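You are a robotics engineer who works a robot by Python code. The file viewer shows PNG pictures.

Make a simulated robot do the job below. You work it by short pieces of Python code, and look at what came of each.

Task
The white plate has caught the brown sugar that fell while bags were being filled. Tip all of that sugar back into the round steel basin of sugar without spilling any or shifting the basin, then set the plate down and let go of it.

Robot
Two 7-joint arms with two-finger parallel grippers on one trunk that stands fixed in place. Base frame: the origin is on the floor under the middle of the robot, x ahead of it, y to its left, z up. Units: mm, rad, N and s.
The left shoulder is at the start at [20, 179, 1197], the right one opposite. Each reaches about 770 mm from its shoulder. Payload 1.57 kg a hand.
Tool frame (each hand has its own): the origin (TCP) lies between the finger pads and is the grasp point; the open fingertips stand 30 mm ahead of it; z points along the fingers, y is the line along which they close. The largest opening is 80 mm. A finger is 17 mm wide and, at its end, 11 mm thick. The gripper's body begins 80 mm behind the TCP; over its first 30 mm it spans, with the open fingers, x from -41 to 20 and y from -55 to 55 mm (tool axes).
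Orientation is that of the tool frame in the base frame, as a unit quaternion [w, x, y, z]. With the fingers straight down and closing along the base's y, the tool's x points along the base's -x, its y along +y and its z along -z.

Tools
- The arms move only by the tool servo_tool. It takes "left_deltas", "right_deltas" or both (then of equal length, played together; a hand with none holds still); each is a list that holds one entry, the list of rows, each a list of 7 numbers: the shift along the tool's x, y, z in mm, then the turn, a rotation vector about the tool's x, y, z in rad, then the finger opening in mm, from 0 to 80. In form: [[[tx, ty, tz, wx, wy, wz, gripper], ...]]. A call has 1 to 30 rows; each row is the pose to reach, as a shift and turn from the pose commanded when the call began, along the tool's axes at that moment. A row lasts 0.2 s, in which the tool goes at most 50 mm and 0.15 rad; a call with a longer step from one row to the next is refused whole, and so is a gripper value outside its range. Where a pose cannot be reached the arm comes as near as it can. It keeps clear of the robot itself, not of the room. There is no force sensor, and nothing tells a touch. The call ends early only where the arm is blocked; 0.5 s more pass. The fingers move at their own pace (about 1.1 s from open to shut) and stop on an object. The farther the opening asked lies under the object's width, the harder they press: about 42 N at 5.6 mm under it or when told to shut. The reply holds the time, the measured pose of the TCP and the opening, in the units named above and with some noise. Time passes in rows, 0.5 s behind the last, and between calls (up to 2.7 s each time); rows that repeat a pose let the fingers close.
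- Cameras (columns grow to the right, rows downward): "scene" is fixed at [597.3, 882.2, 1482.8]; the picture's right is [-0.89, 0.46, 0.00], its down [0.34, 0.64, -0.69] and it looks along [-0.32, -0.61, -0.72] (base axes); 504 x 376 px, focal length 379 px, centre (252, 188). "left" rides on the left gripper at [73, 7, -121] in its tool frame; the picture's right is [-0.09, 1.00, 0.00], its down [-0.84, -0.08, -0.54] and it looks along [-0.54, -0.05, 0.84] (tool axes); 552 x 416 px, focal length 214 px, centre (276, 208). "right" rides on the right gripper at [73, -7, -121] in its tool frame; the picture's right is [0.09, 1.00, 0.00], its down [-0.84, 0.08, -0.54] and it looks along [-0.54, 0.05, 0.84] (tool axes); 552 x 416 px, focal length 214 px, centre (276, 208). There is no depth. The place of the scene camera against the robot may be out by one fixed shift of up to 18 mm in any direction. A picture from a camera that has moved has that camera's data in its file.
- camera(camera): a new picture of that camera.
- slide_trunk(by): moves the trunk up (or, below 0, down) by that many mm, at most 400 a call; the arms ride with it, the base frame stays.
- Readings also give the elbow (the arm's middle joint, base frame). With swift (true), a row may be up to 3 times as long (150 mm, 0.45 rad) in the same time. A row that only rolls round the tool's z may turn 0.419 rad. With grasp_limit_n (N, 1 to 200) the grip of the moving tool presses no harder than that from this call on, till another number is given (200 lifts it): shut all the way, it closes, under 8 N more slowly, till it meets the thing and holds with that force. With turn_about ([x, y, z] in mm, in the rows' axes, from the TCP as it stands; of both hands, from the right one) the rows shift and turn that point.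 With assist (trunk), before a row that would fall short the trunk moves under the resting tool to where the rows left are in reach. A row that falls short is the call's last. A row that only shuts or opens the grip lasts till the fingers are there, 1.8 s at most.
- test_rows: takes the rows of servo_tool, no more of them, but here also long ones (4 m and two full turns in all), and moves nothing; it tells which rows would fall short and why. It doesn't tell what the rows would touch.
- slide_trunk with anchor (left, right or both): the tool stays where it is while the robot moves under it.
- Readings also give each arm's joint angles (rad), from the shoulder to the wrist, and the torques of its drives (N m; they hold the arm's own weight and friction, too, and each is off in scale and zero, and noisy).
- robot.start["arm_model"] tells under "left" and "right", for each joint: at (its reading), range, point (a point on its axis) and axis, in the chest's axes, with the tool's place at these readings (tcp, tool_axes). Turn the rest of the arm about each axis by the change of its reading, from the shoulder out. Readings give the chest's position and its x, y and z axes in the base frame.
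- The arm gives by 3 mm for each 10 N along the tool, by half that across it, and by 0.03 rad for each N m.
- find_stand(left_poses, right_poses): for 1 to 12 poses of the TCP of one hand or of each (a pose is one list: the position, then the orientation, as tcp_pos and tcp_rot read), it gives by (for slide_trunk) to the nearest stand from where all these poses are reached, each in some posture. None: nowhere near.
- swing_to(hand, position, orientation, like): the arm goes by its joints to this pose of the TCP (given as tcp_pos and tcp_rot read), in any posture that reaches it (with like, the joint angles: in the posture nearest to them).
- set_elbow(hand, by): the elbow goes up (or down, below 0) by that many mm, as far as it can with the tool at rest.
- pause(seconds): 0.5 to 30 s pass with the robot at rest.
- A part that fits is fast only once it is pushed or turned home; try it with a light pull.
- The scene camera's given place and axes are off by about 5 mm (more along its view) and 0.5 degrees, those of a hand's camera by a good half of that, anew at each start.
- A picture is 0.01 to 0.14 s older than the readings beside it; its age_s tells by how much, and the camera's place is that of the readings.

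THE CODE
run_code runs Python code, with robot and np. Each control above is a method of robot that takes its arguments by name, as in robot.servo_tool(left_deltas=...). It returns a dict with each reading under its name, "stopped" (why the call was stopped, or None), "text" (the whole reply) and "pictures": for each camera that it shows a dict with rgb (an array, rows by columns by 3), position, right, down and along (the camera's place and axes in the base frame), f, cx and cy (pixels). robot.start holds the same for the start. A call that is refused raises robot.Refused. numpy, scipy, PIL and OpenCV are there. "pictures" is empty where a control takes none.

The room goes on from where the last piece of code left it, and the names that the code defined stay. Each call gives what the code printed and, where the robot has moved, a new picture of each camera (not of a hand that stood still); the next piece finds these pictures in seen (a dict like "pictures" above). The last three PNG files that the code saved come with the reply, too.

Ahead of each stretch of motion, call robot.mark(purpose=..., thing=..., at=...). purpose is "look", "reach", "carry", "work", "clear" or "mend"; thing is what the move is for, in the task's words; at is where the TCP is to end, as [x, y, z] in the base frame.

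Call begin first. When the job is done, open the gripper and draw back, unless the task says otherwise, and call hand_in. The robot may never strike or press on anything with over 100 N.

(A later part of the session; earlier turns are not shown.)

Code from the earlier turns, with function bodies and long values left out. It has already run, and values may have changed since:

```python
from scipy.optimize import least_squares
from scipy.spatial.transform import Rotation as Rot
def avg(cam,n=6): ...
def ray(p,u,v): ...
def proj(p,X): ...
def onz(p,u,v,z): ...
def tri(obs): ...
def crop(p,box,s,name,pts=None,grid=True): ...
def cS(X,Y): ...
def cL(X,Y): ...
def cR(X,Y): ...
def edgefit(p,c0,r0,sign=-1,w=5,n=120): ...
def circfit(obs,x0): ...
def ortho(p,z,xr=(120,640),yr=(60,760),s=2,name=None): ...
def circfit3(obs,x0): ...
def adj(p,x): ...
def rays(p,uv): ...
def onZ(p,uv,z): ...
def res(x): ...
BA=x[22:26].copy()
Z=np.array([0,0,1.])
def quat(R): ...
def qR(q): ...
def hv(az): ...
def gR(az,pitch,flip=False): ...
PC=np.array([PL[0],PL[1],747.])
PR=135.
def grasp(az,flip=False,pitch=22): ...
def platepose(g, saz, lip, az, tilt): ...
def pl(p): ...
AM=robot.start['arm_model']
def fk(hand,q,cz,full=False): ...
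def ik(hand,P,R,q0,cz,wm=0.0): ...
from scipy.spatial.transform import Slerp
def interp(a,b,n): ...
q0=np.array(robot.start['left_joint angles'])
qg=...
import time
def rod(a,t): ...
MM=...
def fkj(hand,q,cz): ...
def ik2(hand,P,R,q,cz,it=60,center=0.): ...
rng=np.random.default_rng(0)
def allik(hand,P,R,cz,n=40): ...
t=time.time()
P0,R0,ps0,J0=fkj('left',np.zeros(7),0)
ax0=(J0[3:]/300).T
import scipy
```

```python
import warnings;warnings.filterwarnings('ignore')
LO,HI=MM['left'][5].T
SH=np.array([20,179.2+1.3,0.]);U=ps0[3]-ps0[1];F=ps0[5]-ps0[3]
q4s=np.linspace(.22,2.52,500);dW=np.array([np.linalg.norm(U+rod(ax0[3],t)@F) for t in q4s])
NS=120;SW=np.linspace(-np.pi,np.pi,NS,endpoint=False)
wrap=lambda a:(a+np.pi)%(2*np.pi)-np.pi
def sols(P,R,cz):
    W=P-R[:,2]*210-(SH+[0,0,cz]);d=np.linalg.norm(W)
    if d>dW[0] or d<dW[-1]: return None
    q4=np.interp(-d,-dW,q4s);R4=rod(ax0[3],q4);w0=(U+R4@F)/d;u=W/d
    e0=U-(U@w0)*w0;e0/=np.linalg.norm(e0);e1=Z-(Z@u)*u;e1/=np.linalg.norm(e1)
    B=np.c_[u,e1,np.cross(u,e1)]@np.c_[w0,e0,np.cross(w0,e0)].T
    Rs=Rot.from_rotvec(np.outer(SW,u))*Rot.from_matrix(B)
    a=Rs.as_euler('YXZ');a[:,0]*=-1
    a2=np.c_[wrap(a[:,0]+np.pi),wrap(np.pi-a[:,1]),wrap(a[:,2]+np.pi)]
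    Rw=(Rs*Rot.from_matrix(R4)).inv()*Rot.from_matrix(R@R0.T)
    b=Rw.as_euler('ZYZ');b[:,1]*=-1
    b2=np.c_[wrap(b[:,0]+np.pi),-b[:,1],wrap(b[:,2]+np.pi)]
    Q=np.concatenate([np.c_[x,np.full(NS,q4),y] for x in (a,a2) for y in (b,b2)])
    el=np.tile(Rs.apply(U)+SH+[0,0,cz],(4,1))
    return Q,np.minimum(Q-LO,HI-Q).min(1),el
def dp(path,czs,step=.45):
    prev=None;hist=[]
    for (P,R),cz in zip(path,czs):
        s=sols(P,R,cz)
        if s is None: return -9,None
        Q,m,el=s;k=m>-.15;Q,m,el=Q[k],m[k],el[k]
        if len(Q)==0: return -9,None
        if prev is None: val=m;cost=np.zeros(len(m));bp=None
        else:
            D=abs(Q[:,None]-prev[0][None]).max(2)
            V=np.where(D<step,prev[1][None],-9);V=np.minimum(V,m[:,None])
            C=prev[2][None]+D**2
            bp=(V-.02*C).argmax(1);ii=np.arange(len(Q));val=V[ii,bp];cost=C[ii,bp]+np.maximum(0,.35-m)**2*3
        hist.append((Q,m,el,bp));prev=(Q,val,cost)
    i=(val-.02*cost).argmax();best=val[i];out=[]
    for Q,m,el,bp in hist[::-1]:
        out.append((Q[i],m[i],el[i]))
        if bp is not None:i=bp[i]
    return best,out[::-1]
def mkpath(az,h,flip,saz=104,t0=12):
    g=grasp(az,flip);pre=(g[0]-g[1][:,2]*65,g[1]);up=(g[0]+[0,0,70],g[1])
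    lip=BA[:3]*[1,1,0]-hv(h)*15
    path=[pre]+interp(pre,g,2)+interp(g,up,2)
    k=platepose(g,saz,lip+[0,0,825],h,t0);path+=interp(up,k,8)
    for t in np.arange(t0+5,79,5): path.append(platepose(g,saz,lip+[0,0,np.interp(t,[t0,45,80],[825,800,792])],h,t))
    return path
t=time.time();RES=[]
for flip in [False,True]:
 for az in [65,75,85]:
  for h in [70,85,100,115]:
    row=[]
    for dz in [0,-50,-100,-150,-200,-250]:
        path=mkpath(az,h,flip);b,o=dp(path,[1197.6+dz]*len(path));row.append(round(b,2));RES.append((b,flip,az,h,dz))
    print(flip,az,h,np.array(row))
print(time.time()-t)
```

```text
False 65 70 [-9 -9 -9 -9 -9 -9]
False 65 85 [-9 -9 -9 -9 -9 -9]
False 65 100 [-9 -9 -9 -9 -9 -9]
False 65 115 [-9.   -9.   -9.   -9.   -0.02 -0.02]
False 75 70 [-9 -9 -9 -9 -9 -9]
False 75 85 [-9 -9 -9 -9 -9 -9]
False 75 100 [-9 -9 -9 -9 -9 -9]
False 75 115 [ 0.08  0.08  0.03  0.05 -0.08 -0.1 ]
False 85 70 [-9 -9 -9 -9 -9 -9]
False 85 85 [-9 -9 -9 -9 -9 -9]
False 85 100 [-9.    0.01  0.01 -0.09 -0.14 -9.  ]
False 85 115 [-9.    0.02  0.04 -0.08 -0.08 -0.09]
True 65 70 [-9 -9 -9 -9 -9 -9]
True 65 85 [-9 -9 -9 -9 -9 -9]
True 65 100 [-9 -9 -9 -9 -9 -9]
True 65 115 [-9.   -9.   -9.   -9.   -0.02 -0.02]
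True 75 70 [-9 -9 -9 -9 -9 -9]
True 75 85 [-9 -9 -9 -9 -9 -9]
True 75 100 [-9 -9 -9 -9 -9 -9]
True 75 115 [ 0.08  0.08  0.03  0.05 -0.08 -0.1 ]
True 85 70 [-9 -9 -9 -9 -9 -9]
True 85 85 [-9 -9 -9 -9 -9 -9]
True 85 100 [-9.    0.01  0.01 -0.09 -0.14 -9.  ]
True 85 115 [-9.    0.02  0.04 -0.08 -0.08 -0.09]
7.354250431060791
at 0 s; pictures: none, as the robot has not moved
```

```python
for az in [60,65,70,75,80,85]:
  for h in [110,120,130,140,155]:
    row=[]
    for dz in [50,0,-50,-100,-150,-200,-250]:
        path=mkpath(az,h,False);b,o=dp(path,[1197.6+dz]*len(path));row.append(round(b,2))
    print(az,h,np.array(row))
print('grasp alone')
for az in [55,60,65,70,75,80,85,90]:
    row=[]
    for dz in [50,0,-50,-100,-150,-200,-250]:
        s=sols(*grasp(az),1197.6+dz);row.append(-9 if s is None else s[1].max())
    print(az,np.round(row,2))
for az,h,dz in [(75,115,0),(75,130,-50)]:
    path=mkpath(az,h,False);b,o=dp(path,[1197.6+dz]*len(path))
    if o:
      for p,(q,m,el) in zip(path,o): print(p[0].round(),q.round(2),round(m,2),el.round(),round(sols(*p,1197.6+dz)[1].max(),2))
```

```text
60 110 [-9 -9 -9 -9 -9 -9 -9]
60 120 [-0.   -9.   -9.   -9.   -9.   -0.   -0.01]
60 130 [ 0.05 -0.   -9.    0.01  0.08  0.04  0.03]
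60 140 [0.09 0.04 0.03 0.06 0.09 0.09 0.06]
60 155 [-9.    0.12  0.11  0.14  0.14  0.11  0.06]
65 110 [-9 -9 -9 -9 -9 -9 -9]
65 120 [ 0.04 -9.   -9.   -9.    0.02  0.01 -0.  ]
65 130 [ 0.11  0.07  0.07  0.06  0.09  0.04 -0.  ]
65 140 [ 0.14  0.11  0.11  0.1   0.09  0.04 -0.  ]
65 155 [-9.   -9.    0.14  0.12  0.09  0.04  0.04]
70 110 [ 0.   -9.   -9.   -9.   -9.   -0.01 -0.05]
70 120 [ 0.09  0.06  0.04  0.08  0.02 -0.01 -0.05]
70 130 [ 0.12  0.09  0.08  0.08  0.09 -0.   -0.05]
70 140 [ 0.12  0.11  0.08  0.08  0.09  0.03 -0.03]
70 155 [-9.   -9.   -9.   -9.    0.09  0.07  0.03]
75 110 [-9.    0.02 -0.    0.01 -0.03 -0.07 -0.1 ]
75 120 [-9.    0.08  0.08  0.    0.08 -0.06 -0.11]
75 130 [-9.    0.08  0.08  0.07  0.08 -0.06 -0.04]
75 140 [-9.    0.08  0.08  0.07 -0.03  0.   -0.02]
75 155 [-9 -9 -9 -9 -9 -9 -9]
80 110 [-9.   -0.03  0.06  0.06  0.02 -0.1  -0.12]
80 120 [-9.   -0.03  0.06  0.06  0.03 -0.11 -0.08]
80 130 [-9.   -0.03  0.06  0.06  0.06 -0.01 -0.03]
80 140 [-9.   -0.03  0.06  0.06  0.06  0.03  0.02]
80 155 [-9 -9 -9 -9 -9 -9 -9]
85 110 [-9.   -9.    0.02  0.04  0.03 -0.13 -0.12]
85 120 [-9.   -9.    0.02  0.04  0.03 -0.04 -0.06]
85 130 [-9.   -9.    0.02  0.04  0.04  0.02 -0.01]
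85 140 [-9.   -9.    0.02  0.04  0.04  0.04  0.01]
85 155 [-9 -9 -9 -9 -9 -9 -9]
grasp alone
55 [0.4  0.4  0.37 0.35 0.31 0.26 0.21]
60 [0.34 0.33 0.31 0.28 0.25 0.21 0.16]
65 [0.29 0.27 0.25 0.22 0.19 0.15 0.17]
70 [0.22 0.22 0.2  0.17 0.14 0.14 0.17]
75 [-9.    0.18  0.16  0.12  0.12  0.13  0.16]
80 [-9.    0.16  0.14  0.12  0.12  0.12  0.13]
85 [-9.   -9.    0.14  0.11  0.1   0.12  0.11]
90 [-9.   -9.    0.1   0.11  0.09  0.09  0.1 ]
[352.  71. 766.] [ 0.96 -0.33 -2.31  0.76  0.99 -1.93  1.19] 0.08 [ 230.   68. 1029.] 0.08
[360. 100. 754.] [ 0.97 -0.26 -2.33  0.8   0.98 -1.88  1.21] 0.13 [ 237.   86. 1026.] 0.13
[368. 129. 742.] [ 0.97 -0.2  -2.35  0.81  0.97 -1.82  1.21] 0.18 [ 241.  104. 1022.] 0.18
[368. 129. 776.] [ 1.13 -0.17 -2.4   1.05  1.11 -1.87  1.31] 0.14 [ 268.  114. 1057.] 0.16
[368. 129. 812.] [ 1.28 -0.16 -2.44  1.23  1.24 -1.87  1.38] 0.13 [ 286.  115. 1094.] 0.14
[365. 150. 819.] [ 1.32 -0.08 -2.42  1.34  1.24 -1.87  1.43] 0.14 [ 295.  138. 1106.] 0.17
[363. 170. 826.] [ 1.36 -0.   -2.41  1.45  1.23 -1.86  1.48] 0.14 [ 300.  161. 1117.] 0.18
[360. 190. 833.] [ 1.4   0.08 -2.39  1.54  1.21 -1.86  1.51] 0.15 [ 304.  184. 1127.] 0.2
[357. 211. 841.] [ 1.43  0.16 -2.39  1.62  1.19 -1.85  1.54] 0.16 [ 305.  207. 1137.] 0.21
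[354. 231. 848.] [ 1.46  0.24 -2.38  1.69  1.17 -1.84  1.55] 0.17 [ 304.  231. 1146.] 0.23
[352. 251. 855.] [ 1.49  0.33 -2.37  1.76  1.15 -1.83  1.56] 0.18 [ 300.  255. 1156.] 0.25
[349. 271. 863.] [ 1.53  0.41 -2.37  1.82  1.12 -1.82  1.56] 0.19 [ 294.  279. 1165.] 0.26
[346. 292. 870.] [ 1.56  0.5  -2.37  1.87  1.09 -1.81  1.55] 0.19 [ 285.  302. 1174.] 0.26
[344. 296. 887.] [ 1.61  0.6  -2.33  1.98  1.05 -1.8   1.55] 0.21 [ 272.  329. 1188.] 0.26
[341. 302. 903.] [ 1.66  0.72 -2.3   2.08  1.01 -1.79  1.53] 0.22 [ 254.  356. 1200.] 0.22
[338. 310. 919.] [ 1.71  0.84 -2.27  2.18  0.98 -1.77  1.5 ] 0.24 [ 231.  383. 1210.] 0.24
[334. 319. 934.] [ 1.77  0.97 -2.24  2.26  0.95 -1.74  1.46] 0.26 [ 203.  408. 1216.] 0.26
[329. 329. 948.] [ 1.75  1.13 -2.13  2.32  0.91 -1.74  1.36] 0.19 [ 166.  434. 1209.] 0.19
[323. 341. 961.] [ 1.67  1.3  -1.95  2.38  0.89 -1.72  1.25] 0.14 [ 125.  454. 1197.] 0.14
[317. 354. 973.] [ 1.68  1.44 -1.89  2.41  0.91 -1.65  1.15] 0.1 [  85.  466. 1196.] 0.1
[310. 368. 986.] [ 1.78  1.58 -1.91  2.43  0.96 -1.57  1.05] 0.09 [  45.  472. 1193.] 0.09
[303. 384. 998.] [ 1.74  1.72 -1.79  2.42  1.03 -1.49  0.93] 0.09 [   6.  473. 1189.] 0.09
[ 296.  400. 1008.] [ 1.77  1.84 -1.75  2.39  1.12 -1.41  0.8 ] 0.12 [ -28.  469. 1183.] 0.12
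[ 288.  417. 1016.] [ 1.8   1.94 -1.72  2.34  1.23 -1.34  0.66] 0.17 [ -57.  462. 1175.] 0.17
[ 279.  435. 1023.] [ 1.74  2.03 -1.63  2.28  1.36 -1.25  0.53] 0.24 [ -81.  454. 1179.] 0.24
[ 271.  453. 1028.] [ 1.7   2.09 -1.59  2.19  1.49 -1.18  0.39] 0.32 [-100.  447. 1181.] 0.32
[352.  71. 766.] [ 1.23 -0.33 -2.43  1.08  1.31 -1.93  1.35] 0.08 [ 267.   70. 1037.] 0.08
[360. 100. 754.] [ 1.21 -0.24 -2.43  1.11  1.25 -1.9   1.35] 0.11 [ 273.   92. 1031.] 0.11
[368. 129. 742.] [ 1.2  -0.16 -2.42  1.13  1.17 -1.87  1.34] 0.14 [ 277.  114. 1024.] 0.16
[368. 129. 776.] [ 1.32 -0.15 -2.42  1.3   1.26 -1.9   1.39] 0.11 [ 291.  120. 1057.] 0.14
[368. 129. 812.] [ 1.46 -0.16 -2.45  1.43  1.39 -1.87  1.44] 0.11 [ 301.  116. 1096.] 0.11
[373. 153. 819.] [ 1.5  -0.08 -2.43  1.47  1.38 -1.86  1.45] 0.13 [ 307.  139. 1105.] 0.13
[379. 176. 826.] [ 1.53  0.   -2.42  1.51  1.38 -1.85  1.46] 0.15 [ 310.  163. 1114.] 0.15
[384. 199. 833.] [ 1.56  0.09 -2.41  1.53  1.37 -1.84  1.46] 0.16 [ 311.  186. 1123.] 0.16
[389. 222. 841.] [ 1.59  0.16 -2.39  1.55  1.36 -1.83  1.45] 0.17 [ 311.  209. 1131.] 0.17
[394. 245. 848.] [ 1.61  0.24 -2.39  1.55  1.36 -1.81  1.43] 0.18 [ 308.  230. 1139.] 0.18
[400. 268. 855.] [ 1.64  0.31 -2.38  1.55  1.36 -1.8   1.4 ] 0.18 [ 304.  251. 1147.] 0.18
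[405. 291. 863.] [ 1.64  0.4  -2.33  1.53  1.32 -1.82  1.36] 0.19 [ 297.  275. 1147.] 0.19
[410. 314. 870.] [ 1.66  0.46 -2.33  1.5   1.32 -1.8   1.32] 0.21 [ 291.  291. 1153.] 0.21
[407. 318. 887.] [ 1.73  0.55 -2.29  1.62  1.3  -1.78  1.35] 0.22 [ 279.  314. 1169.] 0.22
[403. 323. 903.] [ 1.82  0.62 -2.32  1.72  1.32 -1.73  1.38] 0.25 [ 266.  332. 1191.] 0.25
[398. 329. 919.] [ 1.89  0.72 -2.3   1.82  1.3  -1.72  1.39] 0.27 [ 247.  356. 1203.] 0.27
[391. 337. 934.] [ 1.96  0.82 -2.29  1.91  1.28 -1.7   1.4 ] 0.28 [ 225.  379. 1212.] 0.28
[384. 346. 948.] [ 1.98  0.95 -2.21  1.99  1.23 -1.71  1.37] 0.29 [ 198.  405. 1207.] 0.29
[375. 356. 961.] [ 2.07  1.06 -2.23  2.07  1.22 -1.68  1.35] 0.33 [ 170.  424. 1209.] 0.33
[366. 367. 973.] [ 1.99  1.22 -2.04  2.13  1.17 -1.73  1.28] 0.28 [ 137.  446. 1186.] 0.38
[356. 379. 986.] [ 1.96  1.36 -1.92  2.18  1.17 -1.73  1.21] 0.28 [ 104.  460. 1172.] 0.33
[345. 392. 998.] [ 1.75  1.49 -1.62  2.21  1.17 -1.72  1.13] 0.29 [  72.  468. 1156.] 0.3
[ 333.  406. 1008.] [ 1.87  1.6  -1.68  2.23  1.21 -1.65  1.06] 0.28 [  38.  472. 1150.] 0.28
[ 321.  420. 1016.] [ 1.84  1.72 -1.59  2.24  1.26 -1.59  0.98] 0.27 [   5.  473. 1143.] 0.27
[ 309.  435. 1023.] [ 1.86  1.83 -1.56  2.23  1.32 -1.52  0.89] 0.29 [ -26.  469. 1134.] 0.29
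[ 296.  451. 1028.] [ 1.89  1.93 -1.55  2.2   1.39 -1.46  0.79] 0.31 [ -53.  463. 1124.] 0.31
at 0 s; pictures: none, as the robot has not moved
```

```python
def rows(cur,path,grip):
    g=np.broadcast_to(grip,len(path))
    return [[[float(v) for v in np.r_[cur[1].T@(P-cur[0]),Rot.from_matrix(cur[1].T@R).as_rotvec(),gg]] for (P,R),gg in zip(path,g)]]
def meas(r,h='left'): return np.array(r[h+'_tcp_pos'],float),qR(r[h+'_tcp_rot'])
curL=meas(robot.start);curR=meas(robot.start,'right')
g=grasp(75);pre=(g[0]-g[1][:,2]*65,g[1])
hi=(pre[0]+[0,-10,110],g[1])
pathL=interp(curL,hi,12)+interp(hi,pre,3)
Rend=(np.array([330,-290,1130.]),curR[1])
pathR=interp(curR,Rend,9)+[Rend]*6
r=robot.test_rows(left_deltas=rows(curL,pathL,40),right_deltas=rows(curR,pathR,80));print(r['text']);print(r.keys())
# joint-linear swing preview
s=sols(*hi,1197.6);i=np.where(s[0][:,5]<0,s[1],-9).argmax();qh=s[0][i];print(qh,s[1][i])
for t in np.linspace(0,1,11):
    P,R,ps,J=fkj('left',q0+(qh-q0)*t,1197.6);print(P.round(),R[:,2].round(2),ps[3].round(),ps[5].round())
```

```text
left hand would fall short: row 8, 9, 10, 11, 12, 13, 14, 15 (row 8: joint 1, 2 at its end (1 is at the shoulder); short by 40.0 mm and 0.105 rad; the last pose is in reach with the trunk moved by -50.0 mm; with assist the robot looks for a place from which the rows are in reach)
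dict_keys(['stopped', 'text', 'left hand would fall short', 'pictures'])
[ 1.444 -0.337 -2.403  1.282  1.482 -1.952  1.411] 0.05496485715289845
[ 345.  459. 1135.] [-0. -0. -1.] [  78.  443. 1310.] [ 345.  459. 1345.]
[ 295.  485. 1045.] [-0.11 -0.17 -0.98] [  53.  466. 1247.] [ 317.  522. 1251.]
[261. 458. 950.] [-0.23 -0.35 -0.91] [  49.  470. 1177.] [ 310.  531. 1140.]
[246. 388. 870.] [-0.38 -0.47 -0.79] [  68.  454. 1111.] [ 326.  487. 1037.]
[239. 297. 818.] [-0.55 -0.48 -0.68] [ 105.  422. 1058.] [356. 399. 961.]
[234. 208. 793.] [-0.71 -0.35 -0.61] [ 153.  375. 1026.] [384. 282. 920.]
[229. 137. 786.] [-0.79 -0.1  -0.6 ] [ 203.  318. 1016.] [395. 159. 913.]
[230.  93. 789.] [-0.73  0.22 -0.64] [ 247.  254. 1029.] [384.  46. 924.]
[249.  73. 800.] [-0.51  0.54 -0.67] [ 277.  188. 1059.] [356. -41. 940.]
[291.  67. 825.] [-0.15  0.79 -0.6 ] [ 290.  124. 1099.] [323. -98. 950.]
[353.  60. 876.] [ 0.24  0.9  -0.37] [ 284.   65. 1143.] [ 302. -128.  954.]
at 0 s; pictures: scene
```

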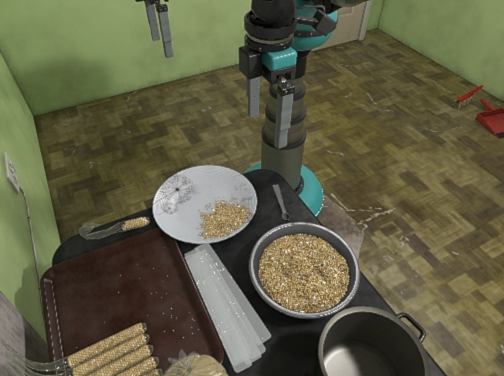

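```python
def wpath(a,b,c1,c2,n,e=1.0):
    W0=a[0]-a[1][:,2]*210;W3=b[0]-b[1][:,2]*210
    sl=Slerp([0,1],Rot.from_matrix([a[1],b[1]]));out=[]
    for t in np.linspace(0,1,n+1)[1:]:
        W=(1-t)**3*W0+3*t*(1-t)**2*np.array(c1)+3*t*t*(1-t)*np.array(c2)+t**3*W3
        R=sl(t**e).as_matrix();out.append((W+R[:,2]*210,R))
    return out
def tst(pathL,cur=None,pathR=None):
    kw=dict(left_deltas=rows(cur or curL,pathL,40))
    if pathR is not None: kw['right_deltas']=rows(curR,pathR+[pathR[-1]]*(len(pathL)-len(pathR)),80)
    return robot.test_rows(**kw)['text']
g=grasp(75);pre=(g[0]-g[1][:,2]*65,g[1])
pathR=interp(curR,Rend,7)
t=time.time()
for c1 in [(300,400,1250),(260,380,1260),(240,400,1180),(220,340,1250)]:
  for c2 in [(330,0,1050),(280,50,1000)]:
    for e in [1,1.5]:
        p=wpath(curL,pre,c1,c2,16,e)
        print(c1,c2,e,'minz',min([P[2] for P,R in p if P[1]>100]).round(),tst(p+[g],pathR=pathR)[:210])
print(time.time()-t)
```

```text
(300, 400, 1250) (330, 0, 1050) 1 minz 815.0 left hand would fall short: row 10, 11, 12, 13, 14, 15, 16, 17 (row 10: joint 1, 2 at its end (1 is at the shoulder); short by 29.0 mm and 0.052 rad; another posture of the arm reaches the last pose; with assis
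(300, 400, 1250) (330, 0, 1050) 1.5 minz 803.0 left hand would fall short: row 10, 11, 12, 13, 14, 15, 16, 17 (row 10: joint 1, 2 at its end (1 is at the shoulder); short by 28.0 mm and 0.052 rad; another posture of the arm reaches the last pose; with assis
(300, 400, 1250) (280, 50, 1000) 1 minz 800.0 left hand would fall short: row 10, 11, 12, 13, 14, 15, 16, 17 (row 10: joint 1, 2 at its end (1 is at the shoulder); short by 27.0 mm and 0.052 rad; another posture of the arm reaches the last pose; with assis
(300, 400, 1250) (280, 50, 1000) 1.5 minz 788.0 left hand would fall short: row 10, 11, 12, 13, 14, 15, 16, 17 (row 10: joint 1, 2 at its end (1 is at the shoulder); short by 25.0 mm and 0.052 rad; another posture of the arm reaches the last pose; with assis
(260, 380, 1260) (330, 0, 1050) 1 minz 815.0 left hand would fall short: row 10, 11, 12, 13, 14, 15, 16, 17 (row 10: joint 1, 2 at its end (1 is at the shoulder); short by 29.0 mm and 0.052 rad; another posture of the arm reaches the last pose; with assis
(260, 380, 1260) (330, 0, 1050) 1.5 minz 803.0 left hand would fall short: row 10, 11, 12, 13, 14, 15, 16, 17 (row 10: joint 1, 2 at its end (1 is at the shoulder); short by 28.0 mm and 0.052 rad; another posture of the arm reaches the last pose; with assis
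(260, 380, 1260) (280, 50, 1000) 1 minz 801.0 left hand would fall short: row 10, 11, 12, 13, 14, 15, 16, 17 (row 10: joint 1, 2 at its end (1 is at the shoulder); short by 27.0 mm and 0.052 rad; another posture of the arm reaches the last pose; with assis
(260, 380, 1260) (280, 50, 1000) 1.5 minz 789.0 left hand would fall short: row 10, 11, 12, 13, 14, 15, 16, 17 (row 10: joint 1, 2 at its end (1 is at the shoulder); short by 26.0 mm and 0.052 rad; another posture of the arm reaches the last pose; with assis
(240, 400, 1180) (330, 0, 1050) 1 minz 812.0 left hand would fall short: row 10, 11, 12, 13, 14, 15, 16, 17 (row 10: joint 1, 2 at its end (1 is at the shoulder); short by 37.0 mm and 0.07 rad; another posture of the arm reaches the last pose; with assist
(240, 400, 1180) (330, 0, 1050) 1.5 minz 800.0 left hand would fall short: row 10, 11, 12, 13, 14, 15, 16, 17 (row 10: joint 1, 2 at its end (1 is at the shoulder); short by 35.0 mm and 0.087 rad; another posture of the arm reaches the last pose; with assis
(240, 400, 1180) (280, 50, 1000) 1 minz 797.0 every row is in reach
(240, 400, 1180) (280, 50, 1000) 1.5 minz 786.0 left hand would fall short: row 10, 11, 12, 13, 14, 15, 16, 17 (row 10: joint 1, 2 at its end (1 is at the shoulder); short by 35.0 mm and 0.087 rad; another posture of the arm reaches the last pose; with assis
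(220, 340, 1250) (330, 0, 1050) 1 minz 815.0 left hand would fall short: row 10, 11, 12, 13, 14, 15, 16, 17 (row 10: joint 1, 2 at its end (1 is at the shoulder); short by 35.0 mm and 0.07 rad; another posture of the arm reaches the last pose; with assist
(220, 340, 1250) (330, 0, 1050) 1.5 minz 803.0 left hand would fall short: row 10, 11, 12, 13, 14, 15, 16, 17 (row 10: joint 1, 2 at its end (1 is at the shoulder); short by 33.0 mm and 0.07 rad; another posture of the arm reaches the last pose; with assist
(220, 340, 1250) (280, 50, 1000) 1 minz 800.0 left hand would fall short: row 10, 11, 12, 13, 14, 15, 16, 17 (row 10: joint 1, 2 at its end (1 is at the shoulder); short by 33.0 mm and 0.07 rad; another posture of the arm reaches the last pose; with assist
(220, 340, 1250) (280, 50, 1000) 1.5 minz 788.0 left hand would fall short: row 10, 11, 12, 13, 14, 15, 16, 17 (row 10: joint 1, 2 at its end (1 is at the shoulder); short by 31.0 mm and 0.07 rad; another posture of the arm reaches the last pose; with assist
4.545081615447998
at 0 s; pictures: scene
```

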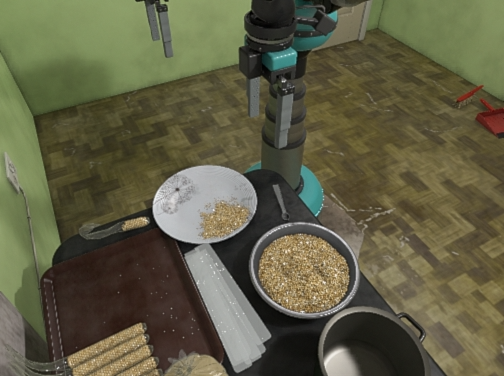

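```python
t=time.time()
for c1 in [(x,y,z) for x in (240,200,160) for y in (380,440) for z in (1180,1100)]:
    out=[]
    for c2 in [(330,20,1120),(290,50,1080),(290,100,1050)]:
      for e in [.8,1]:
        p=wpath(curL,pre,c1,c2,16,e);tx=tst(p+[g],pathR=pathR)
        out.append(('OK' if tx.startswith('every') else 'x:'+tx.split('(')[1][:20])+f' {min([P[2] for P,R in p if P[1]>110]):.0f}')
    print(c1,out)
print(time.time()-t)
```

```text
(240, 380, 1180) ['x:row 10: joint 1, 2 a 837', 'x:row 10: joint 1, 2 a 832', 'x:row 10: joint 1, 2 a 826', 'x:row 10: joint 1, 2 a 820', 'x:row 10: joint 1, 2 a 817', 'OK 812']
(240, 380, 1100) ['x:row 10: joint 1, 2 a 834', 'x:row 10: joint 1, 2 a 829', 'OK 822', 'OK 817', 'OK 814', 'OK 809']
(240, 440, 1180) ['x:row 10: joint 1, 2 a 837', 'OK 832', 'OK 826', 'OK 820', 'OK 817', 'OK 812']
(240, 440, 1100) ['OK 834', 'OK 829', 'OK 822', 'OK 817', 'OK 814', 'OK 809']
(200, 380, 1180) ['OK 837', 'OK 832', 'OK 826', 'OK 820', 'OK 817', 'OK 812']
(200, 380, 1100) ['OK 834', 'OK 829', 'OK 822', 'OK 817', 'OK 814', 'OK 809']
(200, 440, 1180) ['OK 837', 'OK 832', 'OK 826', 'OK 820', 'OK 817', 'OK 812']
(200, 440, 1100) ['OK 834', 'OK 829', 'OK 822', 'OK 817', 'OK 814', 'OK 809']
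(160, 380, 1180) ['OK 837', 'OK 832', 'OK 826', 'OK 820', 'OK 817', 'OK 812']
(160, 380, 1100) ['OK 834', 'OK 829', 'OK 822', 'OK 817', 'OK 814', 'OK 809']
(160, 440, 1180) ['OK 837', 'OK 832', 'OK 826', 'OK 820', 'OK 817', 'OK 812']
(160, 440, 1100) ['OK 834', 'OK 829', 'OK 822', 'OK 817', 'OK 814', 'OK 809']
15.804544448852539
at 0 s; pictures: scene
```

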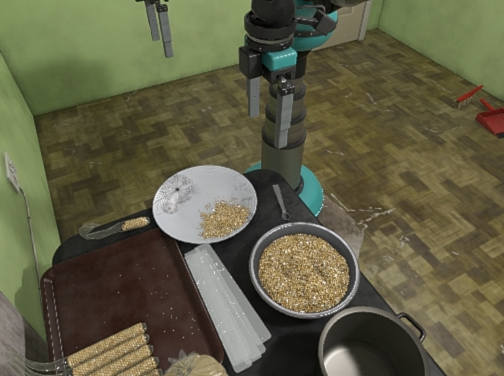

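```python
def ease(n,a=.2):
    t=np.linspace(0,1,2001);v=np.minimum(1,np.minimum(t,1-t)/a);v=np.sin(v*np.pi/2)**2*.85+.15;s=np.cumsum(v);s=(s-s[0])/(s[-1]-s[0])
    return np.interp(np.linspace(0,1,n+1)[1:],t,s)
def resample(cur,dense,n,a=.2):
    D=[cur]+dense
    d=[0]+[np.hypot(np.linalg.norm(q[0]-p[0])/50,Rot.from_matrix(p[1].T@q[1]).magnitude()/.15)+1e-9 for p,q in zip(D[:-1],D[1:])]
    s=np.cumsum(d);s/=s[-1];u=np.clip(ease(n,a),0,1)
    Ps=np.array([p[0] for p in D]);sl=Slerp(s,Rot.from_matrix([p[1] for p in D]))
    return [(np.array([np.interp(x,s,Ps[:,i]) for i in range(3)]),sl(x).as_matrix()) for x in u]
def steps(cur,path):
    D=[cur]+path
    return round(max(np.linalg.norm(q[0]-p[0]) for p,q in zip(D[:-1],D[1:])),1),round(max(Rot.from_matrix(p[1].T@q[1]).magnitude() for p,q in zip(D[:-1],D[1:])),3)
def handpts(P,R,gap):
    pts=[[x,s*y,z] for x in (-8.5,8.5) for s in (-1,1) for y in (gap/2,gap/2+12) for z in (30,15,0,-20,-40,-60)]+[[x,y,z] for x in (-41,20) for y in (-55,55) for z in (-80,-110)]+[[x,y,z] for x in (50,100) for y in (-20,35) for z in (-100,-140)]
    return P+np.array(pts)@R.T
def clear(P,R,gap):
    X=handpts(P,R,gap)
    dpl=np.hypot(np.maximum(0,np.linalg.norm(X[:,:2]-PC[:2],axis=1)-136),np.maximum(0,X[:,2]-750))
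    db=np.hypot(np.maximum(0,np.linalg.norm(X[:,:2]-BA[:2],axis=1)-119),np.maximum(0,X[:,2]-783))
    dt=np.linalg.norm(np.c_[np.maximum(0,160-X[:,0]),np.maximum(0,178-X[:,1]),np.maximum(0,X[:,2]-730)],axis=1)
    return round(dpl.min()),round(db.min()),round(dt.min())
Rend=(np.array([370,-180,1130.]),curR[1])
c1,c2=(190,430,1150),(310,-20,1130)
for az in [72,75,78,81]:
  for h in [120,130,140]:
    g=grasp(az);pre=(g[0]-g[1][:,2]*70,g[1])
    p=wpath(curL,pre,c1,c2,10);mp=mkpath(az,h,False)
    lip=BA[:3]*[1,1,0]-hv(h)*15
    seq=[mp[2],mp[4],mp[8],mp[12],mp[16],mp[20],mp[-1],platepose(g,104,lip+[0,0,790],h,88),mp[20],mp[16],mp[12],mp[8],mp[4],mp[2],pre]
    print(az,h,tst(p+seq,pathR=interp(curR,Rend,4))[:230])
g=grasp(76);pre=(g[0]-g[1][:,2]*70,g[1])
p=resample(curL,wpath(curL,pre,c1,c2,100),24);print(steps(curL,p))
for P,R in p: print(P.round(),(P-R[:,2]*210).round(),clear(P,R,44))
```

```text
72 120 every row is in reach
72 130 every row is in reach
72 140 every row is in reach
75 120 every row is in reach
75 130 every row is in reach
75 140 left hand would fall short: row 25 (row 25: the arm would meet the robot's body; short by 7.0 mm and 0.0 rad; the last pose is in reach with the trunk moved by -50.0 mm; with assist the robot looks for a place from which the rows 
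78 120 left hand would fall short: row 6, 7, 8, 9, 10, 11, 12, 13, 14, 15, 21, 22, 23, 24, 25 (row 6: joint 1, 2 at its end (1 is at the shoulder); short by 9.0 mm and 0.017 rad; the last pose is in reach with the trunk moved by -100.0 m
78 130 left hand would fall short: row 6, 7, 8, 9, 10, 11, 12, 13, 14, 15, 21, 22, 23, 24, 25 (row 6: joint 1, 2 at its end (1 is at the shoulder); short by 9.0 mm and 0.017 rad; the last pose is in reach with the trunk moved by -100.0 m
78 140 left hand would fall short: row 6, 7, 8, 9, 10, 11, 12, 13, 14, 15, 20, 21, 22, 23, 24, 25 (row 6: joint 1, 2 at its end (1 is at the shoulder); short by 9.0 mm and 0.017 rad; the last pose is in reach with the trunk moved by -100
81 120 left hand would fall short: row 6, 7, 8, 9, 10, 11, 12, 13, 14, 15, 21, 22, 23, 24, 25 (row 6: joint 1, 2 at its end (1 is at the shoulder); short by 9.0 mm and 0.017 rad; the last pose is in reach with the trunk moved by -100.0 m
81 130 left hand would fall short: row 6, 7, 8, 9, 10, 11, 12, 13, 14, 15, 21, 22, 23, 24, 25 (row 6: joint 1, 2 at its end (1 is at the shoulder); short by 9.0 mm and 0.017 rad; the last pose is in reach with the trunk moved by -100.0 m
81 140 left hand would fall short: row 6, 7, 8, 9, 10, 11, 12, 13, 14, 15, 20, 21, 22, 23, 24, 25 (row 6: joint 1, 2 at its end (1 is at the shoulder); short by 9.0 mm and 0.017 rad; the last pose is in reach with the trunk moved by -100
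(np.float64(31.2), 0.07)
[ 342.  460. 1131.] [ 342.  458. 1341.] (354, 318, 370)
[ 336.  462. 1122.] [ 335.  456. 1332.] (345, 308, 361)
[ 325.  464. 1107.] [ 324.  451. 1316.] (330, 292, 345)
[ 311.  463. 1085.] [ 308.  440. 1294.] (309, 269, 322)
[ 298.  457. 1061.] [ 293.  420. 1268.] (284, 243, 296)
[ 288.  444. 1039.] [ 281.  393. 1242.] (259, 218, 271)
[ 282.  425. 1019.] [ 272.  361. 1218.] (236, 198, 250)
[ 280.  403. 1002.] [ 268.  325. 1196.] (215, 184, 231)
[280. 378. 987.] [ 266.  288. 1176.] (196, 175, 215)
[283. 351. 973.] [ 266.  251. 1156.] (181, 173, 200)
[287. 324. 960.] [ 268.  213. 1138.] (167, 175, 187)
[293. 296. 948.] [ 271.  175. 1119.] (154, 181, 174)
[299. 268. 936.] [ 275.  138. 1099.] (141, 189, 161)
[306. 241. 924.] [ 279.  102. 1079.] (129, 199, 149)
[313. 213. 911.] [ 284.   67. 1058.] (115, 213, 135)
[321. 187. 896.] [ 289.   32. 1035.] (101, 229, 121)
[328. 161. 881.] [ 294.   -0. 1010.] (85, 246, 106)
[335. 137. 863.] [298. -31. 983.] (68, 264, 94)
[342. 114. 843.] [302. -60. 953.] (48, 281, 87)
[347.  95. 820.] [305. -85. 920.] (30, 298, 85)
[351.  81. 799.] [ 307. -104.  890.] (26, 310, 86)
[353.  72. 783.] [ 307. -115.  867.] (28, 318, 88)
[354.  68. 773.] [ 307. -120.  854.] (31, 322, 89)
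[354.  66. 768.] [ 307. -123.  846.] (31, 325, 88)
at 0 s; pictures: scene
```

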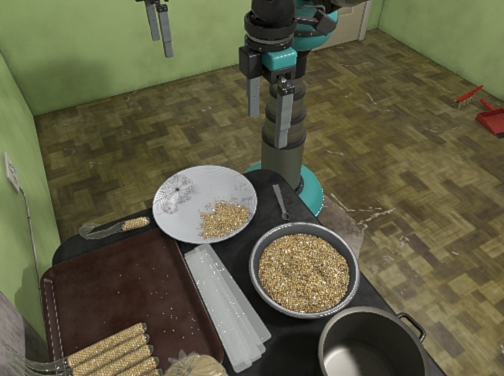

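```python
AZ=75
g=grasp(AZ);pre=(g[0]-g[1][:,2]*72,g[1])
pR=resample(curR,interp(curR,Rend,10),9)
for c1 in [(190,430,1150),(160,430,1150),(140,440,1130)]:
  for c2 in [(310,-20,1130),(295,10,1120)]:
    out=[]
    for d in [(0,0,0),(25,0,0),(25,-25,25),(50,-25,25),(75,-25,25)]:
        p=resample(curL,wpath(curL,pre,np.add(c1,d),c2,100),21)
        out.append(tst(p+[g],pathR=pR)[:5])
    p=resample(curL,wpath(curL,pre,c1,c2,100),21)
    print(c1,c2,out,steps(curL,p),np.min([clear(P,R,44) for P,R in p],0))
```

```text
(190, 430, 1150) (310, -20, 1130) ['every', 'every', 'every', 'left ', 'left '] (np.float64(35.6), 0.081) [ 28 173  86]
(190, 430, 1150) (295, 10, 1120) ['every', 'every', 'every', 'every', 'left '] (np.float64(35.6), 0.081) [ 23 166  78]
(160, 430, 1150) (310, -20, 1130) ['every', 'left ', 'left ', 'every', 'every'] (np.float64(36.1), 0.081) [ 28 174  86]
(160, 430, 1150) (295, 10, 1120) ['every', 'left ', 'left ', 'every', 'every'] (np.float64(36.1), 0.081) [ 23 166  78]
(140, 440, 1130) (310, -20, 1130) ['every', 'every', 'left ', 'left ', 'every'] (np.float64(36.7), 0.081) [ 28 165  86]
(140, 440, 1130) (295, 10, 1120) ['every', 'every', 'every', 'every', 'every'] (np.float64(36.7), 0.082) [ 23 158  78]
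at 0 s; pictures: scene
```

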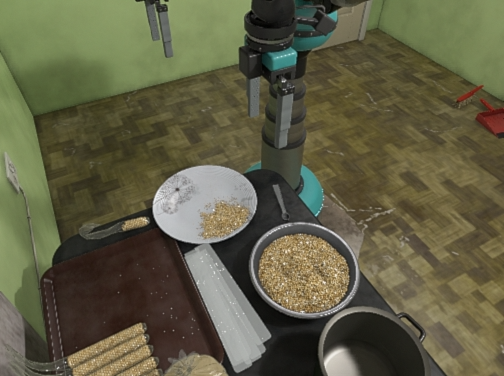

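```python
for c1,c2 in [((185,430,1150),(310,-20,1130)),((185,405,1175),(295,10,1120)),((165,415,1155),(310,-20,1130)),((240,405,1175),(310,-20,1130))]:
    p=resample(curL,wpath(curL,pre,c1,c2,100),21)
    print(c1,c2,tst(p+[g],pathR=pR))
def sim(path,q,cz=1197.6,cur=None,center=0,sub=3):
    out=[];cur=cur or fk('left',q,cz)
    for k in path:
        for p in interp(cur,k,sub): q,e,m,ps=ik2('left',*p,q,cz,center=center)
        cur=k;out.append((q,e,m,ps))
    return out
for c1,c2 in [((190,430,1150),(295,10,1120)),((140,440,1130),(295,10,1120))]:
  p=resample(curL,wpath(curL,pre,c1,c2,100),21)
  for cen in [0]:
    for i,(q,e,m,ps) in enumerate(sim(p+[g],q0,center=cen)): print(i+1,q.round(2),round(e),m.min().round(2),ps[3].round())
```

```text
(185, 430, 1150) (310, -20, 1130) left hand would fall short: row 12, 13, 14, 15, 16, 17, 18, 19, 20, 21, 22 (row 12: joint 1, 2 at its end (1 is at the shoulder); short by 12.0 mm and 0.017 rad; another posture of the arm reaches the last pose; with assist the robot looks for a place from which the rows are in reach)
(185, 405, 1175) (295, 10, 1120) left hand would fall short: row 12, 13, 14, 15, 16, 17, 18, 19, 20, 21, 22 (row 12: joint 1, 2 at its end (1 is at the shoulder); short by 13.0 mm and 0.017 rad; another posture of the arm reaches the last pose; with assist the robot looks for a place from which the rows are in reach)
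(165, 415, 1155) (310, -20, 1130) left hand would fall short: row 12, 13, 14, 15, 16, 17, 18, 19, 20, 21, 22 (row 12: joint 1, 2 at its end (1 is at the shoulder); short by 12.0 mm and 0.017 rad; another posture of the arm reaches the last pose; with assist the robot looks for a place from which the rows are in reach)
(240, 405, 1175) (310, -20, 1130) left hand would fall short: row 12, 13, 14, 15, 16, 17, 18, 19, 20, 21, 22 (row 12: joint 1, 2 at its end (1 is at the shoulder); short by 17.0 mm and 0.035 rad; another posture of the arm reaches the last pose; with assist the robot looks for a place from which the rows are in reach)
1 [-0.24  1.95  0.33  1.5   1.92 -1.67  0.05] 0 0.34 [  74.  446. 1305.]
2 [-0.18  1.9   0.29  1.57  1.86 -1.67  0.08] 0 0.34 [  65.  452. 1293.]
3 [-0.04  1.79  0.21  1.68  1.73 -1.71  0.13] 0 0.3 [  51.  462. 1265.]
4 [ 0.1   1.49  0.25  1.84  1.43 -1.95  0.18] 0 0.06 [  49.  470. 1183.]
5 [-0.1   1.36  0.45  2.    1.27 -2.01  0.22] 0 0.0 [  40.  466. 1146.]
6 [-0.17  1.31  0.44  2.15  1.17 -2.01  0.3 ] 0 0.0 [  34.  463. 1130.]
7 [-0.18  1.34  0.29  2.27  1.1  -1.96  0.45] 0 0.05 [  36.  465. 1136.]
8 [ 0.18  1.4  -0.21  2.36  1.04 -1.92  0.64] 0 0.08 [  57.  465. 1149.]
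9 [ 0.61  1.31 -0.75  2.4   0.94 -2.01  0.78] 1 0.0 [  90.  456. 1133.]
10 [ 1.12  1.22 -1.4   2.41  0.94 -2.01  1.  ] 2 0.0 [ 137.  443. 1147.]
11 [ 1.37  1.03 -1.76  2.37  0.97 -2.01  1.2 ] 0 0.0 [ 188.  415. 1158.]
12 [ 1.44  0.83 -1.93  2.29  1.02 -2.01  1.37] 0 0.0 [ 233.  376. 1160.]
13 [ 1.45  0.63 -2.01  2.18  1.07 -2.01  1.48] 0 0.0 [ 267.  331. 1156.]
14 [ 1.43  0.45 -2.06  2.05  1.11 -2.01  1.53] 0 0.0 [ 288.  284. 1147.]
15 [ 1.4   0.29 -2.1   1.89  1.14 -2.01  1.55] 0 0.0 [ 299.  238. 1134.]
16 [ 1.34  0.13 -2.14  1.7   1.15 -2.01  1.53] 0 0.0 [ 301.  194. 1116.]
17 [ 1.27 -0.01 -2.18  1.48  1.14 -2.01  1.47] 0 0.0 [ 293.  153. 1095.]
18 [ 1.17 -0.14 -2.23  1.24  1.11 -1.99  1.39] 0 0.02 [ 276.  116. 1072.]
19 [ 1.09 -0.25 -2.28  1.01  1.08 -1.96  1.31] 0 0.04 [ 256.   87. 1052.]
20 [ 1.02 -0.31 -2.32  0.85  1.06 -1.94  1.24] 0 0.07 [ 240.   70. 1039.]
21 [ 0.98 -0.35 -2.34  0.76  1.04 -1.92  1.2 ] 0 0.05 [ 230.   61. 1032.]
22 [ 0.98 -0.2  -2.38  0.82  1.   -1.81  1.22] 0 0.18 [ 243.  102. 1025.]
1 [-0.23  1.95  0.33  1.5   1.92 -1.67  0.05] 0 0.34 [  73.  447. 1304.]
2 [-0.16  1.89  0.28  1.57  1.85 -1.68  0.08] 0 0.33 [  63.  453. 1290.]
3 [ 0.01  1.75  0.19  1.69  1.71 -1.75  0.13] 0 0.26 [  47.  465. 1256.]
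4 [-0.04  1.43  0.44  1.85  1.4  -2.01  0.16] 0 0.0 [  45.  469. 1169.]
5 [-0.33  1.34  0.69  2.02  1.29 -2.01  0.19] 0 0.0 [  25.  467. 1143.]
6 [-0.4   1.26  0.68  2.18  1.17 -2.01  0.25] 0 0.0 [  12.  462. 1123.]
7 [-0.44  1.26  0.59  2.31  1.08 -1.97  0.38] 0 0.03 [  10.  461. 1121.]
8 [-0.43  1.39  0.38  2.41  1.03 -1.89  0.6 ] 0 0.1 [  26.  467. 1148.]
9 [-0.6   1.87  0.24  2.46  1.1  -1.55  1.02] 0 0.05 [  95.  455. 1258.]
10 [-0.9   2.14  0.41  2.47  1.11 -1.5   1.3 ] 0 0.04 [ 167.  418. 1281.]
11 [-1.09  2.36  0.54  2.43  1.15 -1.53  1.49] 0 0.06 [ 224.  374. 1276.]
12 [-1.15  2.57  0.59  2.35  1.23 -1.52  1.63] 21 0.0 [ 261.  325. 1279.]
13 [-1.15  2.57  0.69  2.26  1.28 -1.6   1.7 ] 94 0.0 [ 261.  323. 1281.]
14 [-1.15  2.57  0.75  2.18  1.32 -1.66  1.75] 161 0.0 [ 261.  322. 1282.]
15 [-1.15  2.57  0.78  2.09  1.36 -1.7   1.81] 225 0.0 [ 261.  321. 1283.]
16 [-1.15  2.57  0.8   2.01  1.39 -1.73  1.86] 289 0.0 [ 261.  321. 1283.]
17 [-1.15  2.57  0.81  1.93  1.43 -1.75  1.92] 353 0.0 [ 261.  321. 1284.]
18 [-1.15  2.57  0.81  1.86  1.46 -1.77  1.98] 412 0.0 [ 261.  321. 1284.]
19 [-1.15  2.57  0.8   1.81  1.48 -1.77  2.02] 455 0.0 [ 261.  321. 1283.]
20 [-1.15  2.57  0.79  1.79  1.49 -1.78  2.05] 479 0.0 [ 261.  321. 1283.]
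21 [-1.15  2.57  0.79  1.78  1.5  -1.78  2.06] 491 0.0 [ 261.  321. 1283.]
22 [-1.15  2.57  0.68  1.76  1.35 -1.73  2.  ] 471 0.0 [ 261.  323. 1281.]
at 0 s; pictures: scene
```

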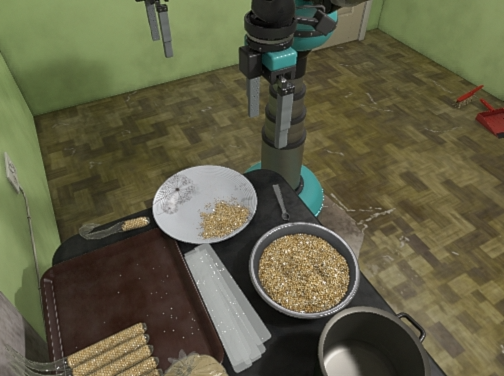

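```python
t=time.time();rg=np.random.default_rng(1)
for c1 in [(230,450,1100),(200,430,1100),(250,470,1030)]:
  for c2 in [(310,-10,1150)]:
   for e in [1.2,1.5,1.9]:
    out=[]
    for k in range(6):
        d=rg.uniform(-25,25,6)*(k>0)
        p=resample(curL,wpath(curL,pre,np.add(c1,d[:3]),np.add(c2,d[3:]),100,e),22)
        out.append(tst(p+[g],pathR=pR)[:4])
    p=resample(curL,wpath(curL,pre,c1,c2,100,e),22);o=sim(p,q0)
    print(c1,c2,e,out,steps(curL,p),np.min([clear(P,R,44) for P,R in p],0),'j2',np.round([x[0][1] for x in o[2:13]],2),'j1',np.round([x[0][0] for x in o[2:13]],1))
print(time.time()-t)
```

```text
(230, 450, 1100) (310, -10, 1150) 1.2 ['ever', 'ever', 'ever', 'ever', 'ever', 'ever'] (np.float64(33.9), 0.073) [ 28 157  85] j2 [1.82 1.68 1.38 1.32 1.32 1.27 1.21 1.18 1.08 0.93 0.75] j1 [-0.1  0.   0.1 -0.  -0.   0.2  0.4  0.7  1.1  1.3  1.4]
(230, 450, 1100) (310, -10, 1150) 1.5 ['ever', 'ever', 'ever', 'ever', 'ever', 'ever'] (np.float64(36.7), 0.085) [ 28 153  86] j2 [1.81 1.65 1.38 1.32 1.32 1.25 1.16 1.13 1.05 0.91 0.74] j1 [-0.1  0.   0.  -0.   0.   0.2  0.3  0.6  0.9  1.1  1.2]
(230, 450, 1100) (310, -10, 1150) 1.9 ['ever', 'ever', 'ever', 'ever', 'ever', 'ever'] (np.float64(39.3), 0.099) [ 29 154  87] j2 [1.81 1.64 1.38 1.32 1.31 1.24 1.1  1.07 0.99 0.87 0.72] j1 [-0.1  0.   0.  -0.   0.   0.2  0.3  0.5  0.8  1.   1.1]
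(200, 430, 1100) (310, -10, 1150) 1.2 ['ever', 'ever', 'ever', 'ever', 'ever', 'ever'] (np.float64(34.5), 0.073) [ 28 160  86] j2 [1.8  1.58 1.33 1.26 1.26 1.26 1.23 1.21 1.09 0.93 0.74] j1 [-0.1  0.1  0.  -0.1 -0.1  0.1  0.3  0.7  1.1  1.3  1.4]
(200, 430, 1100) (310, -10, 1150) 1.5 ['ever', 'ever', 'ever', 'ever', 'ever', 'ever'] (np.float64(37.3), 0.086) [ 28 157  87] j2 [1.8  1.55 1.32 1.25 1.24 1.23 1.18 1.15 1.06 0.91 0.74] j1 [-0.1  0.1  0.  -0.1 -0.1  0.1  0.3  0.6  0.9  1.1  1.2]
(200, 430, 1100) (310, -10, 1150) 1.9 ['ever', 'ever', 'ever', 'ever', 'ever', 'ever'] (np.float64(39.8), 0.1) [ 29 158  88] j2 [1.79 1.53 1.31 1.24 1.22 1.2  1.12 1.09 1.01 0.88 0.72] j1 [-0.1  0.1  0.  -0.1 -0.   0.1  0.3  0.5  0.8  1.   1.1]
(250, 470, 1030) (310, -10, 1150) 1.2 ['ever', 'ever', 'ever', 'left', 'ever', 'ever'] (np.float64(36.5), 0.076) [ 27 126  84] j2 [1.84 1.73 1.49 1.39 1.38 1.32 1.19 1.1  1.08 0.98 0.81] j1 [-0.2 -0.1  0.  -0.1 -0.1  0.1  0.2  0.4  0.7  1.   1.2]
(250, 470, 1030) (310, -10, 1150) 1.5 ['ever', 'ever', 'left', 'ever', 'ever', 'ever'] (np.float64(38.7), 0.089) [ 28 123  82] j2 [1.84 1.72 1.48 1.38 1.37 1.3  1.17 1.05 1.03 0.94 0.8 ] j1 [-0.2 -0.1  0.  -0.1 -0.1  0.1  0.2  0.3  0.6  0.9  1.1]
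(250, 470, 1030) (310, -10, 1150) 1.9 ['ever', 'ever', 'ever', 'left', 'ever', 'ever'] (np.float64(40.7), 0.102) [ 29 123  80] j2 [1.83 1.71 1.47 1.37 1.36 1.28 1.15 1.01 0.96 0.89 0.76] j1 [-0.2 -0.1  0.  -0.1 -0.1  0.1  0.2  0.3  0.5  0.8  1. ]
27.23342990875244
at 0 s; pictures: scene
```

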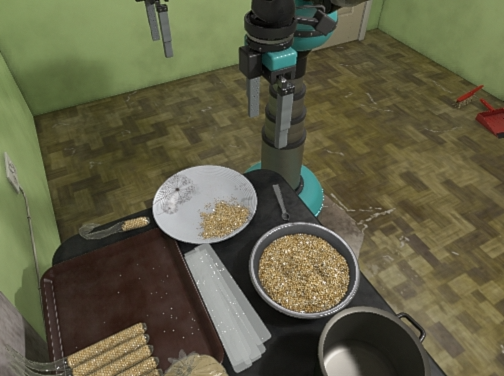

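```python
p=resample(curL,wpath(curL,pre,(220,440,1100),(310,-10,1150),100,1.4),22)
pRr=pR+[pR[-1]]*(len(p)-len(pR))
tx=tst(p+[g],pathR=pR);print(tx,steps(curL,p),steps(curR,pR))
assert tx.startswith('every')
robot.mark(purpose='reach',thing='white plate',at=[float(v) for v in pre[0]])
r=robot.servo_tool(left_deltas=rows(curL,p,np.linspace(78,44,len(p))),right_deltas=rows(curR,pRr,80))
print(r['text']);curL=p[-1];curR=pRr[-1]
m=meas(r);print(m[0]-curL[0],Rot.from_matrix(m[1]@curL[1].T).as_rotvec())
```

```text
every row is in reach (np.float64(36.1), 0.082) (np.float64(33.6), 0.0)
time_s: 3.4
left_tcp_pos: [306.2, 243.9, 911.3]
left_tcp_rot: [0.035, 0.051, 0.959, 0.276]
left_finger_gap: 60.5
left_joint angles: [-1.161, 2.567, 0.618, 2.257, 1.293, -1.363, 1.525]
left_joint torques: [9.2, 0.14, 2.63, 0.65, -0.3, -0.35, -0.2]
left_elbow: [261.8, 323.6, 1278.5]
left hand out of reach, approached as far as the arm can: row 13 (row 13: joint 1, 2 at its end (1 is at the shoulder); short by 31.0 mm and 0.07 rad)
right_tcp_pos: [367.9, -178.8, 1130.0]
right_tcp_rot: [0.0, 0.0, 1.0, 0.0]
right_finger_gap: 80.1
right_joint angles: [1.892, 0.892, -1.487, 1.881, -1.269, 1.822, -2.105]
right_joint torques: [9.71, -1.1, 5.6, -1.19, 0.05, 0.04, 0.01]
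right_elbow: [211.5, -384.8, 1265.6]
left joints allow a turn about the tool's z of: [4.538, -1.396]
right joints allow a turn about the tool's z of: [5.236, -0.873]
trunk travel left (down, up): [-250.0, 320.0]
chest position: [-0.7, -0.4, 1199.2]
chest axes: [[1.0, -0.0001, -0.0001], [0.0001, 1.0, 0.0], [0.0001, 0.0, 1.0]]
[-44.584 178.91  142.828] [-0.62   0.081  0.127]
at 3 s; pictures: scene, right, left
```

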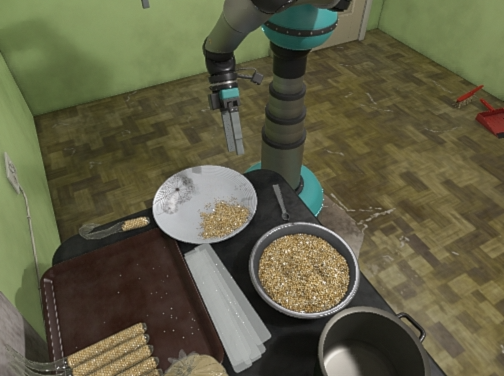

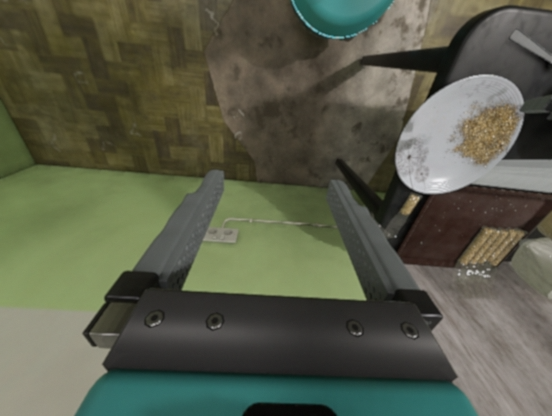

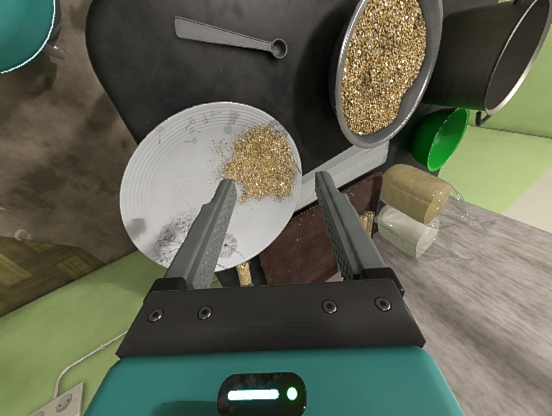

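```python
curL=meas(r);qn=np.array(r['left_joint angles'])
B={c:avg(c,4) for c in ['left','right']}
crop(B['left'],(100,0,460,290),4,'a.png')
for c in B:
    e=edgefit(B[c],PC,PR,w=5)
    X=onZ(B[c],e,747);d=X[:,:2]-PC[:2]
    print(c,np.c_[np.degrees(np.arctan2(d[:,1],d[:,0])),np.linalg.norm(d,axis=1)].round(1)[::6].tolist())
def prev(qa,qb,cz=1198):
    a=fkj('left',qa,cz)[0];b=fkj('left',qb,cz)[0];u=(b-a)/np.linalg.norm(b-a);out=[]
    for t in np.linspace(0,1,21):
        P,R,ps,J=fkj('left',qa+(qb-qa)*t,cz);s=np.clip((P-a)@u,0,np.linalg.norm(b-a))
        out.append(np.r_[P,np.linalg.norm(P-a-u*s),handpts(P,R,60)[:,2].min(),clear(P,R,60)])
    return np.array(out)
for tg in [pre,(pre[0]+[0,10,80],pre[1]),(np.array([340,120,900.]),gR(75,35)),(np.array([330,200,930.]),gR(75,50))]:
    s=sols(*tg,1198);i=np.where(s[0][:,5]<0,s[1],-9).argmax();qh=s[0][i];print(tg[0],qh.round(2),s[1][i].round(2))
    print(prev(qn,qh)[::2].round())
```

```text
left [[-0.5, 126.8], [18.0, 127.3], [36.3, 128.3], [54.1, 133.9], [84.4, 132.2], [102.2, 133.9], [120.0, 135.0], [138.0, 135.6], [156.0, 135.9], [174.0, 135.9], [-168.0, 135.9], [-150.0, 135.2], [-132.0, 134.2], [-114.1, 133.0], [-96.4, 131.8], [-79.0, 129.9], [-59.0, 140.4], [-32.2, 141.0], [-15.9, 126.5]]
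right [[-0.1, 134.7], [17.8, 133.7], [35.9, 134.3], [72.3, 131.4], [90.3, 133.2], [108.2, 134.0], [128.4, 126.8], [144.0, 134.8], [162.1, 135.5], [-179.5, 137.1], [-161.4, 138.2], [-143.5, 138.9], [-125.8, 139.1], [-108.2, 139.0], [-90.4, 138.5], [-72.5, 138.6], [-54.2, 137.7], [-35.9, 137.1], [-17.8, 136.3]]
[350.784  64.99  768.472] [ 0.95 -0.33 -2.27  0.75  0.95 -1.95  1.18] 0.06
[[306. 243. 910.   0. 862. 112. 181. 132.]
 [307. 396. 936. 155. 886. 138. 112. 156.]
 [234. 505. 928. 272. 876. 203.  93. 146.]
 [135. 541. 872. 346. 820. 211.  46.  93.]
 [ 55. 505. 791. 382. 739. 189.  27.  69.]
 [ 14. 420. 715. 393. 663. 165.  80.  17.]
 [ 14. 325. 665. 389. 615. 128. 136.  18.]
 [ 50. 244. 642. 352. 594. 106. 192.   0.]
 [123. 184. 644. 279. 595.  55. 238.   0.]
 [231. 130. 680. 162. 629.  36. 252.   0.]
 [351.  64. 768.   0. 718.  38. 324.  92.]]
[350.784  74.99  848.472] [ 1.37 -0.32 -2.45  1.25  1.44 -1.91  1.42] 0.08
[[306. 243. 910.   0. 862. 112. 181. 132.]
 [293. 386. 941. 146. 890. 143. 121. 160.]
 [220. 469. 929. 242. 879. 186.  96. 149.]
 [142. 473. 872. 285. 822. 188.  52.  92.]
 [ 95. 409. 799. 291. 749. 142.  55.  53.]
 [ 84. 309. 745. 285. 696.  68. 114.  20.]
 [ 94. 209. 722. 282. 677.  50. 173.   0.]
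 [120. 138. 722. 261. 679.  67. 252.  31.]
 [167. 102. 735. 215. 689.  76. 294.  24.]
 [248.  89. 770. 130. 718.  51. 290.  62.]
 [351.  74. 848.   0. 798.  59. 327. 113.]]
[340. 120. 900.] [ 1.67 -0.04 -2.32  1.77  1.48 -1.77  1.54] 0.24
[[306. 243. 910.   0. 862. 112. 181. 132.]
 [296. 368. 949. 131. 899. 149. 137. 169.]
 [241. 438. 948. 209. 898. 176. 116. 168.]
 [186. 441. 905. 232. 857. 169.  78. 127.]
 [161. 386. 847. 213. 801. 125.  87.  71.]
 [165. 295. 806. 183. 762.  77. 132.  32.]
 [182. 200. 793. 176. 753.  74. 176.  24.]
 [199. 128. 800. 169. 761. 101. 250.  51.]
 [222.  93. 816. 147. 774.  90. 292.  78.]
 [267.  95. 842.  96. 793.  88. 287. 110.]
 [340. 119. 900.   0. 848.  98. 295. 131.]]
[330. 200. 930.] [ 1.78  0.49 -2.22  2.16  1.3  -1.7   1.42] 0.31
[[306. 243. 910.   0. 862. 112. 181. 132.]
 [303. 356. 957. 121. 906. 156. 150. 176.]
 [261. 425. 973. 198. 923. 188. 141. 193.]
 [216. 445. 951. 225. 903. 191. 121. 173.]
 [191. 418. 909. 209. 864. 157.  91. 134.]
 [193. 359. 870. 166. 828. 103. 103.  98.]
 [212. 286. 849. 120. 810.  68. 132.  80.]
 [234. 221. 849.  97. 811.  67. 176.  81.]
 [257. 182. 862.  92. 823.  80. 209.  97.]
 [287. 174. 886.  64. 841.  92. 222. 116.]
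 [330. 199. 930.   0. 880. 130. 235. 150.]]
at 3 s; pictures: a.png
```

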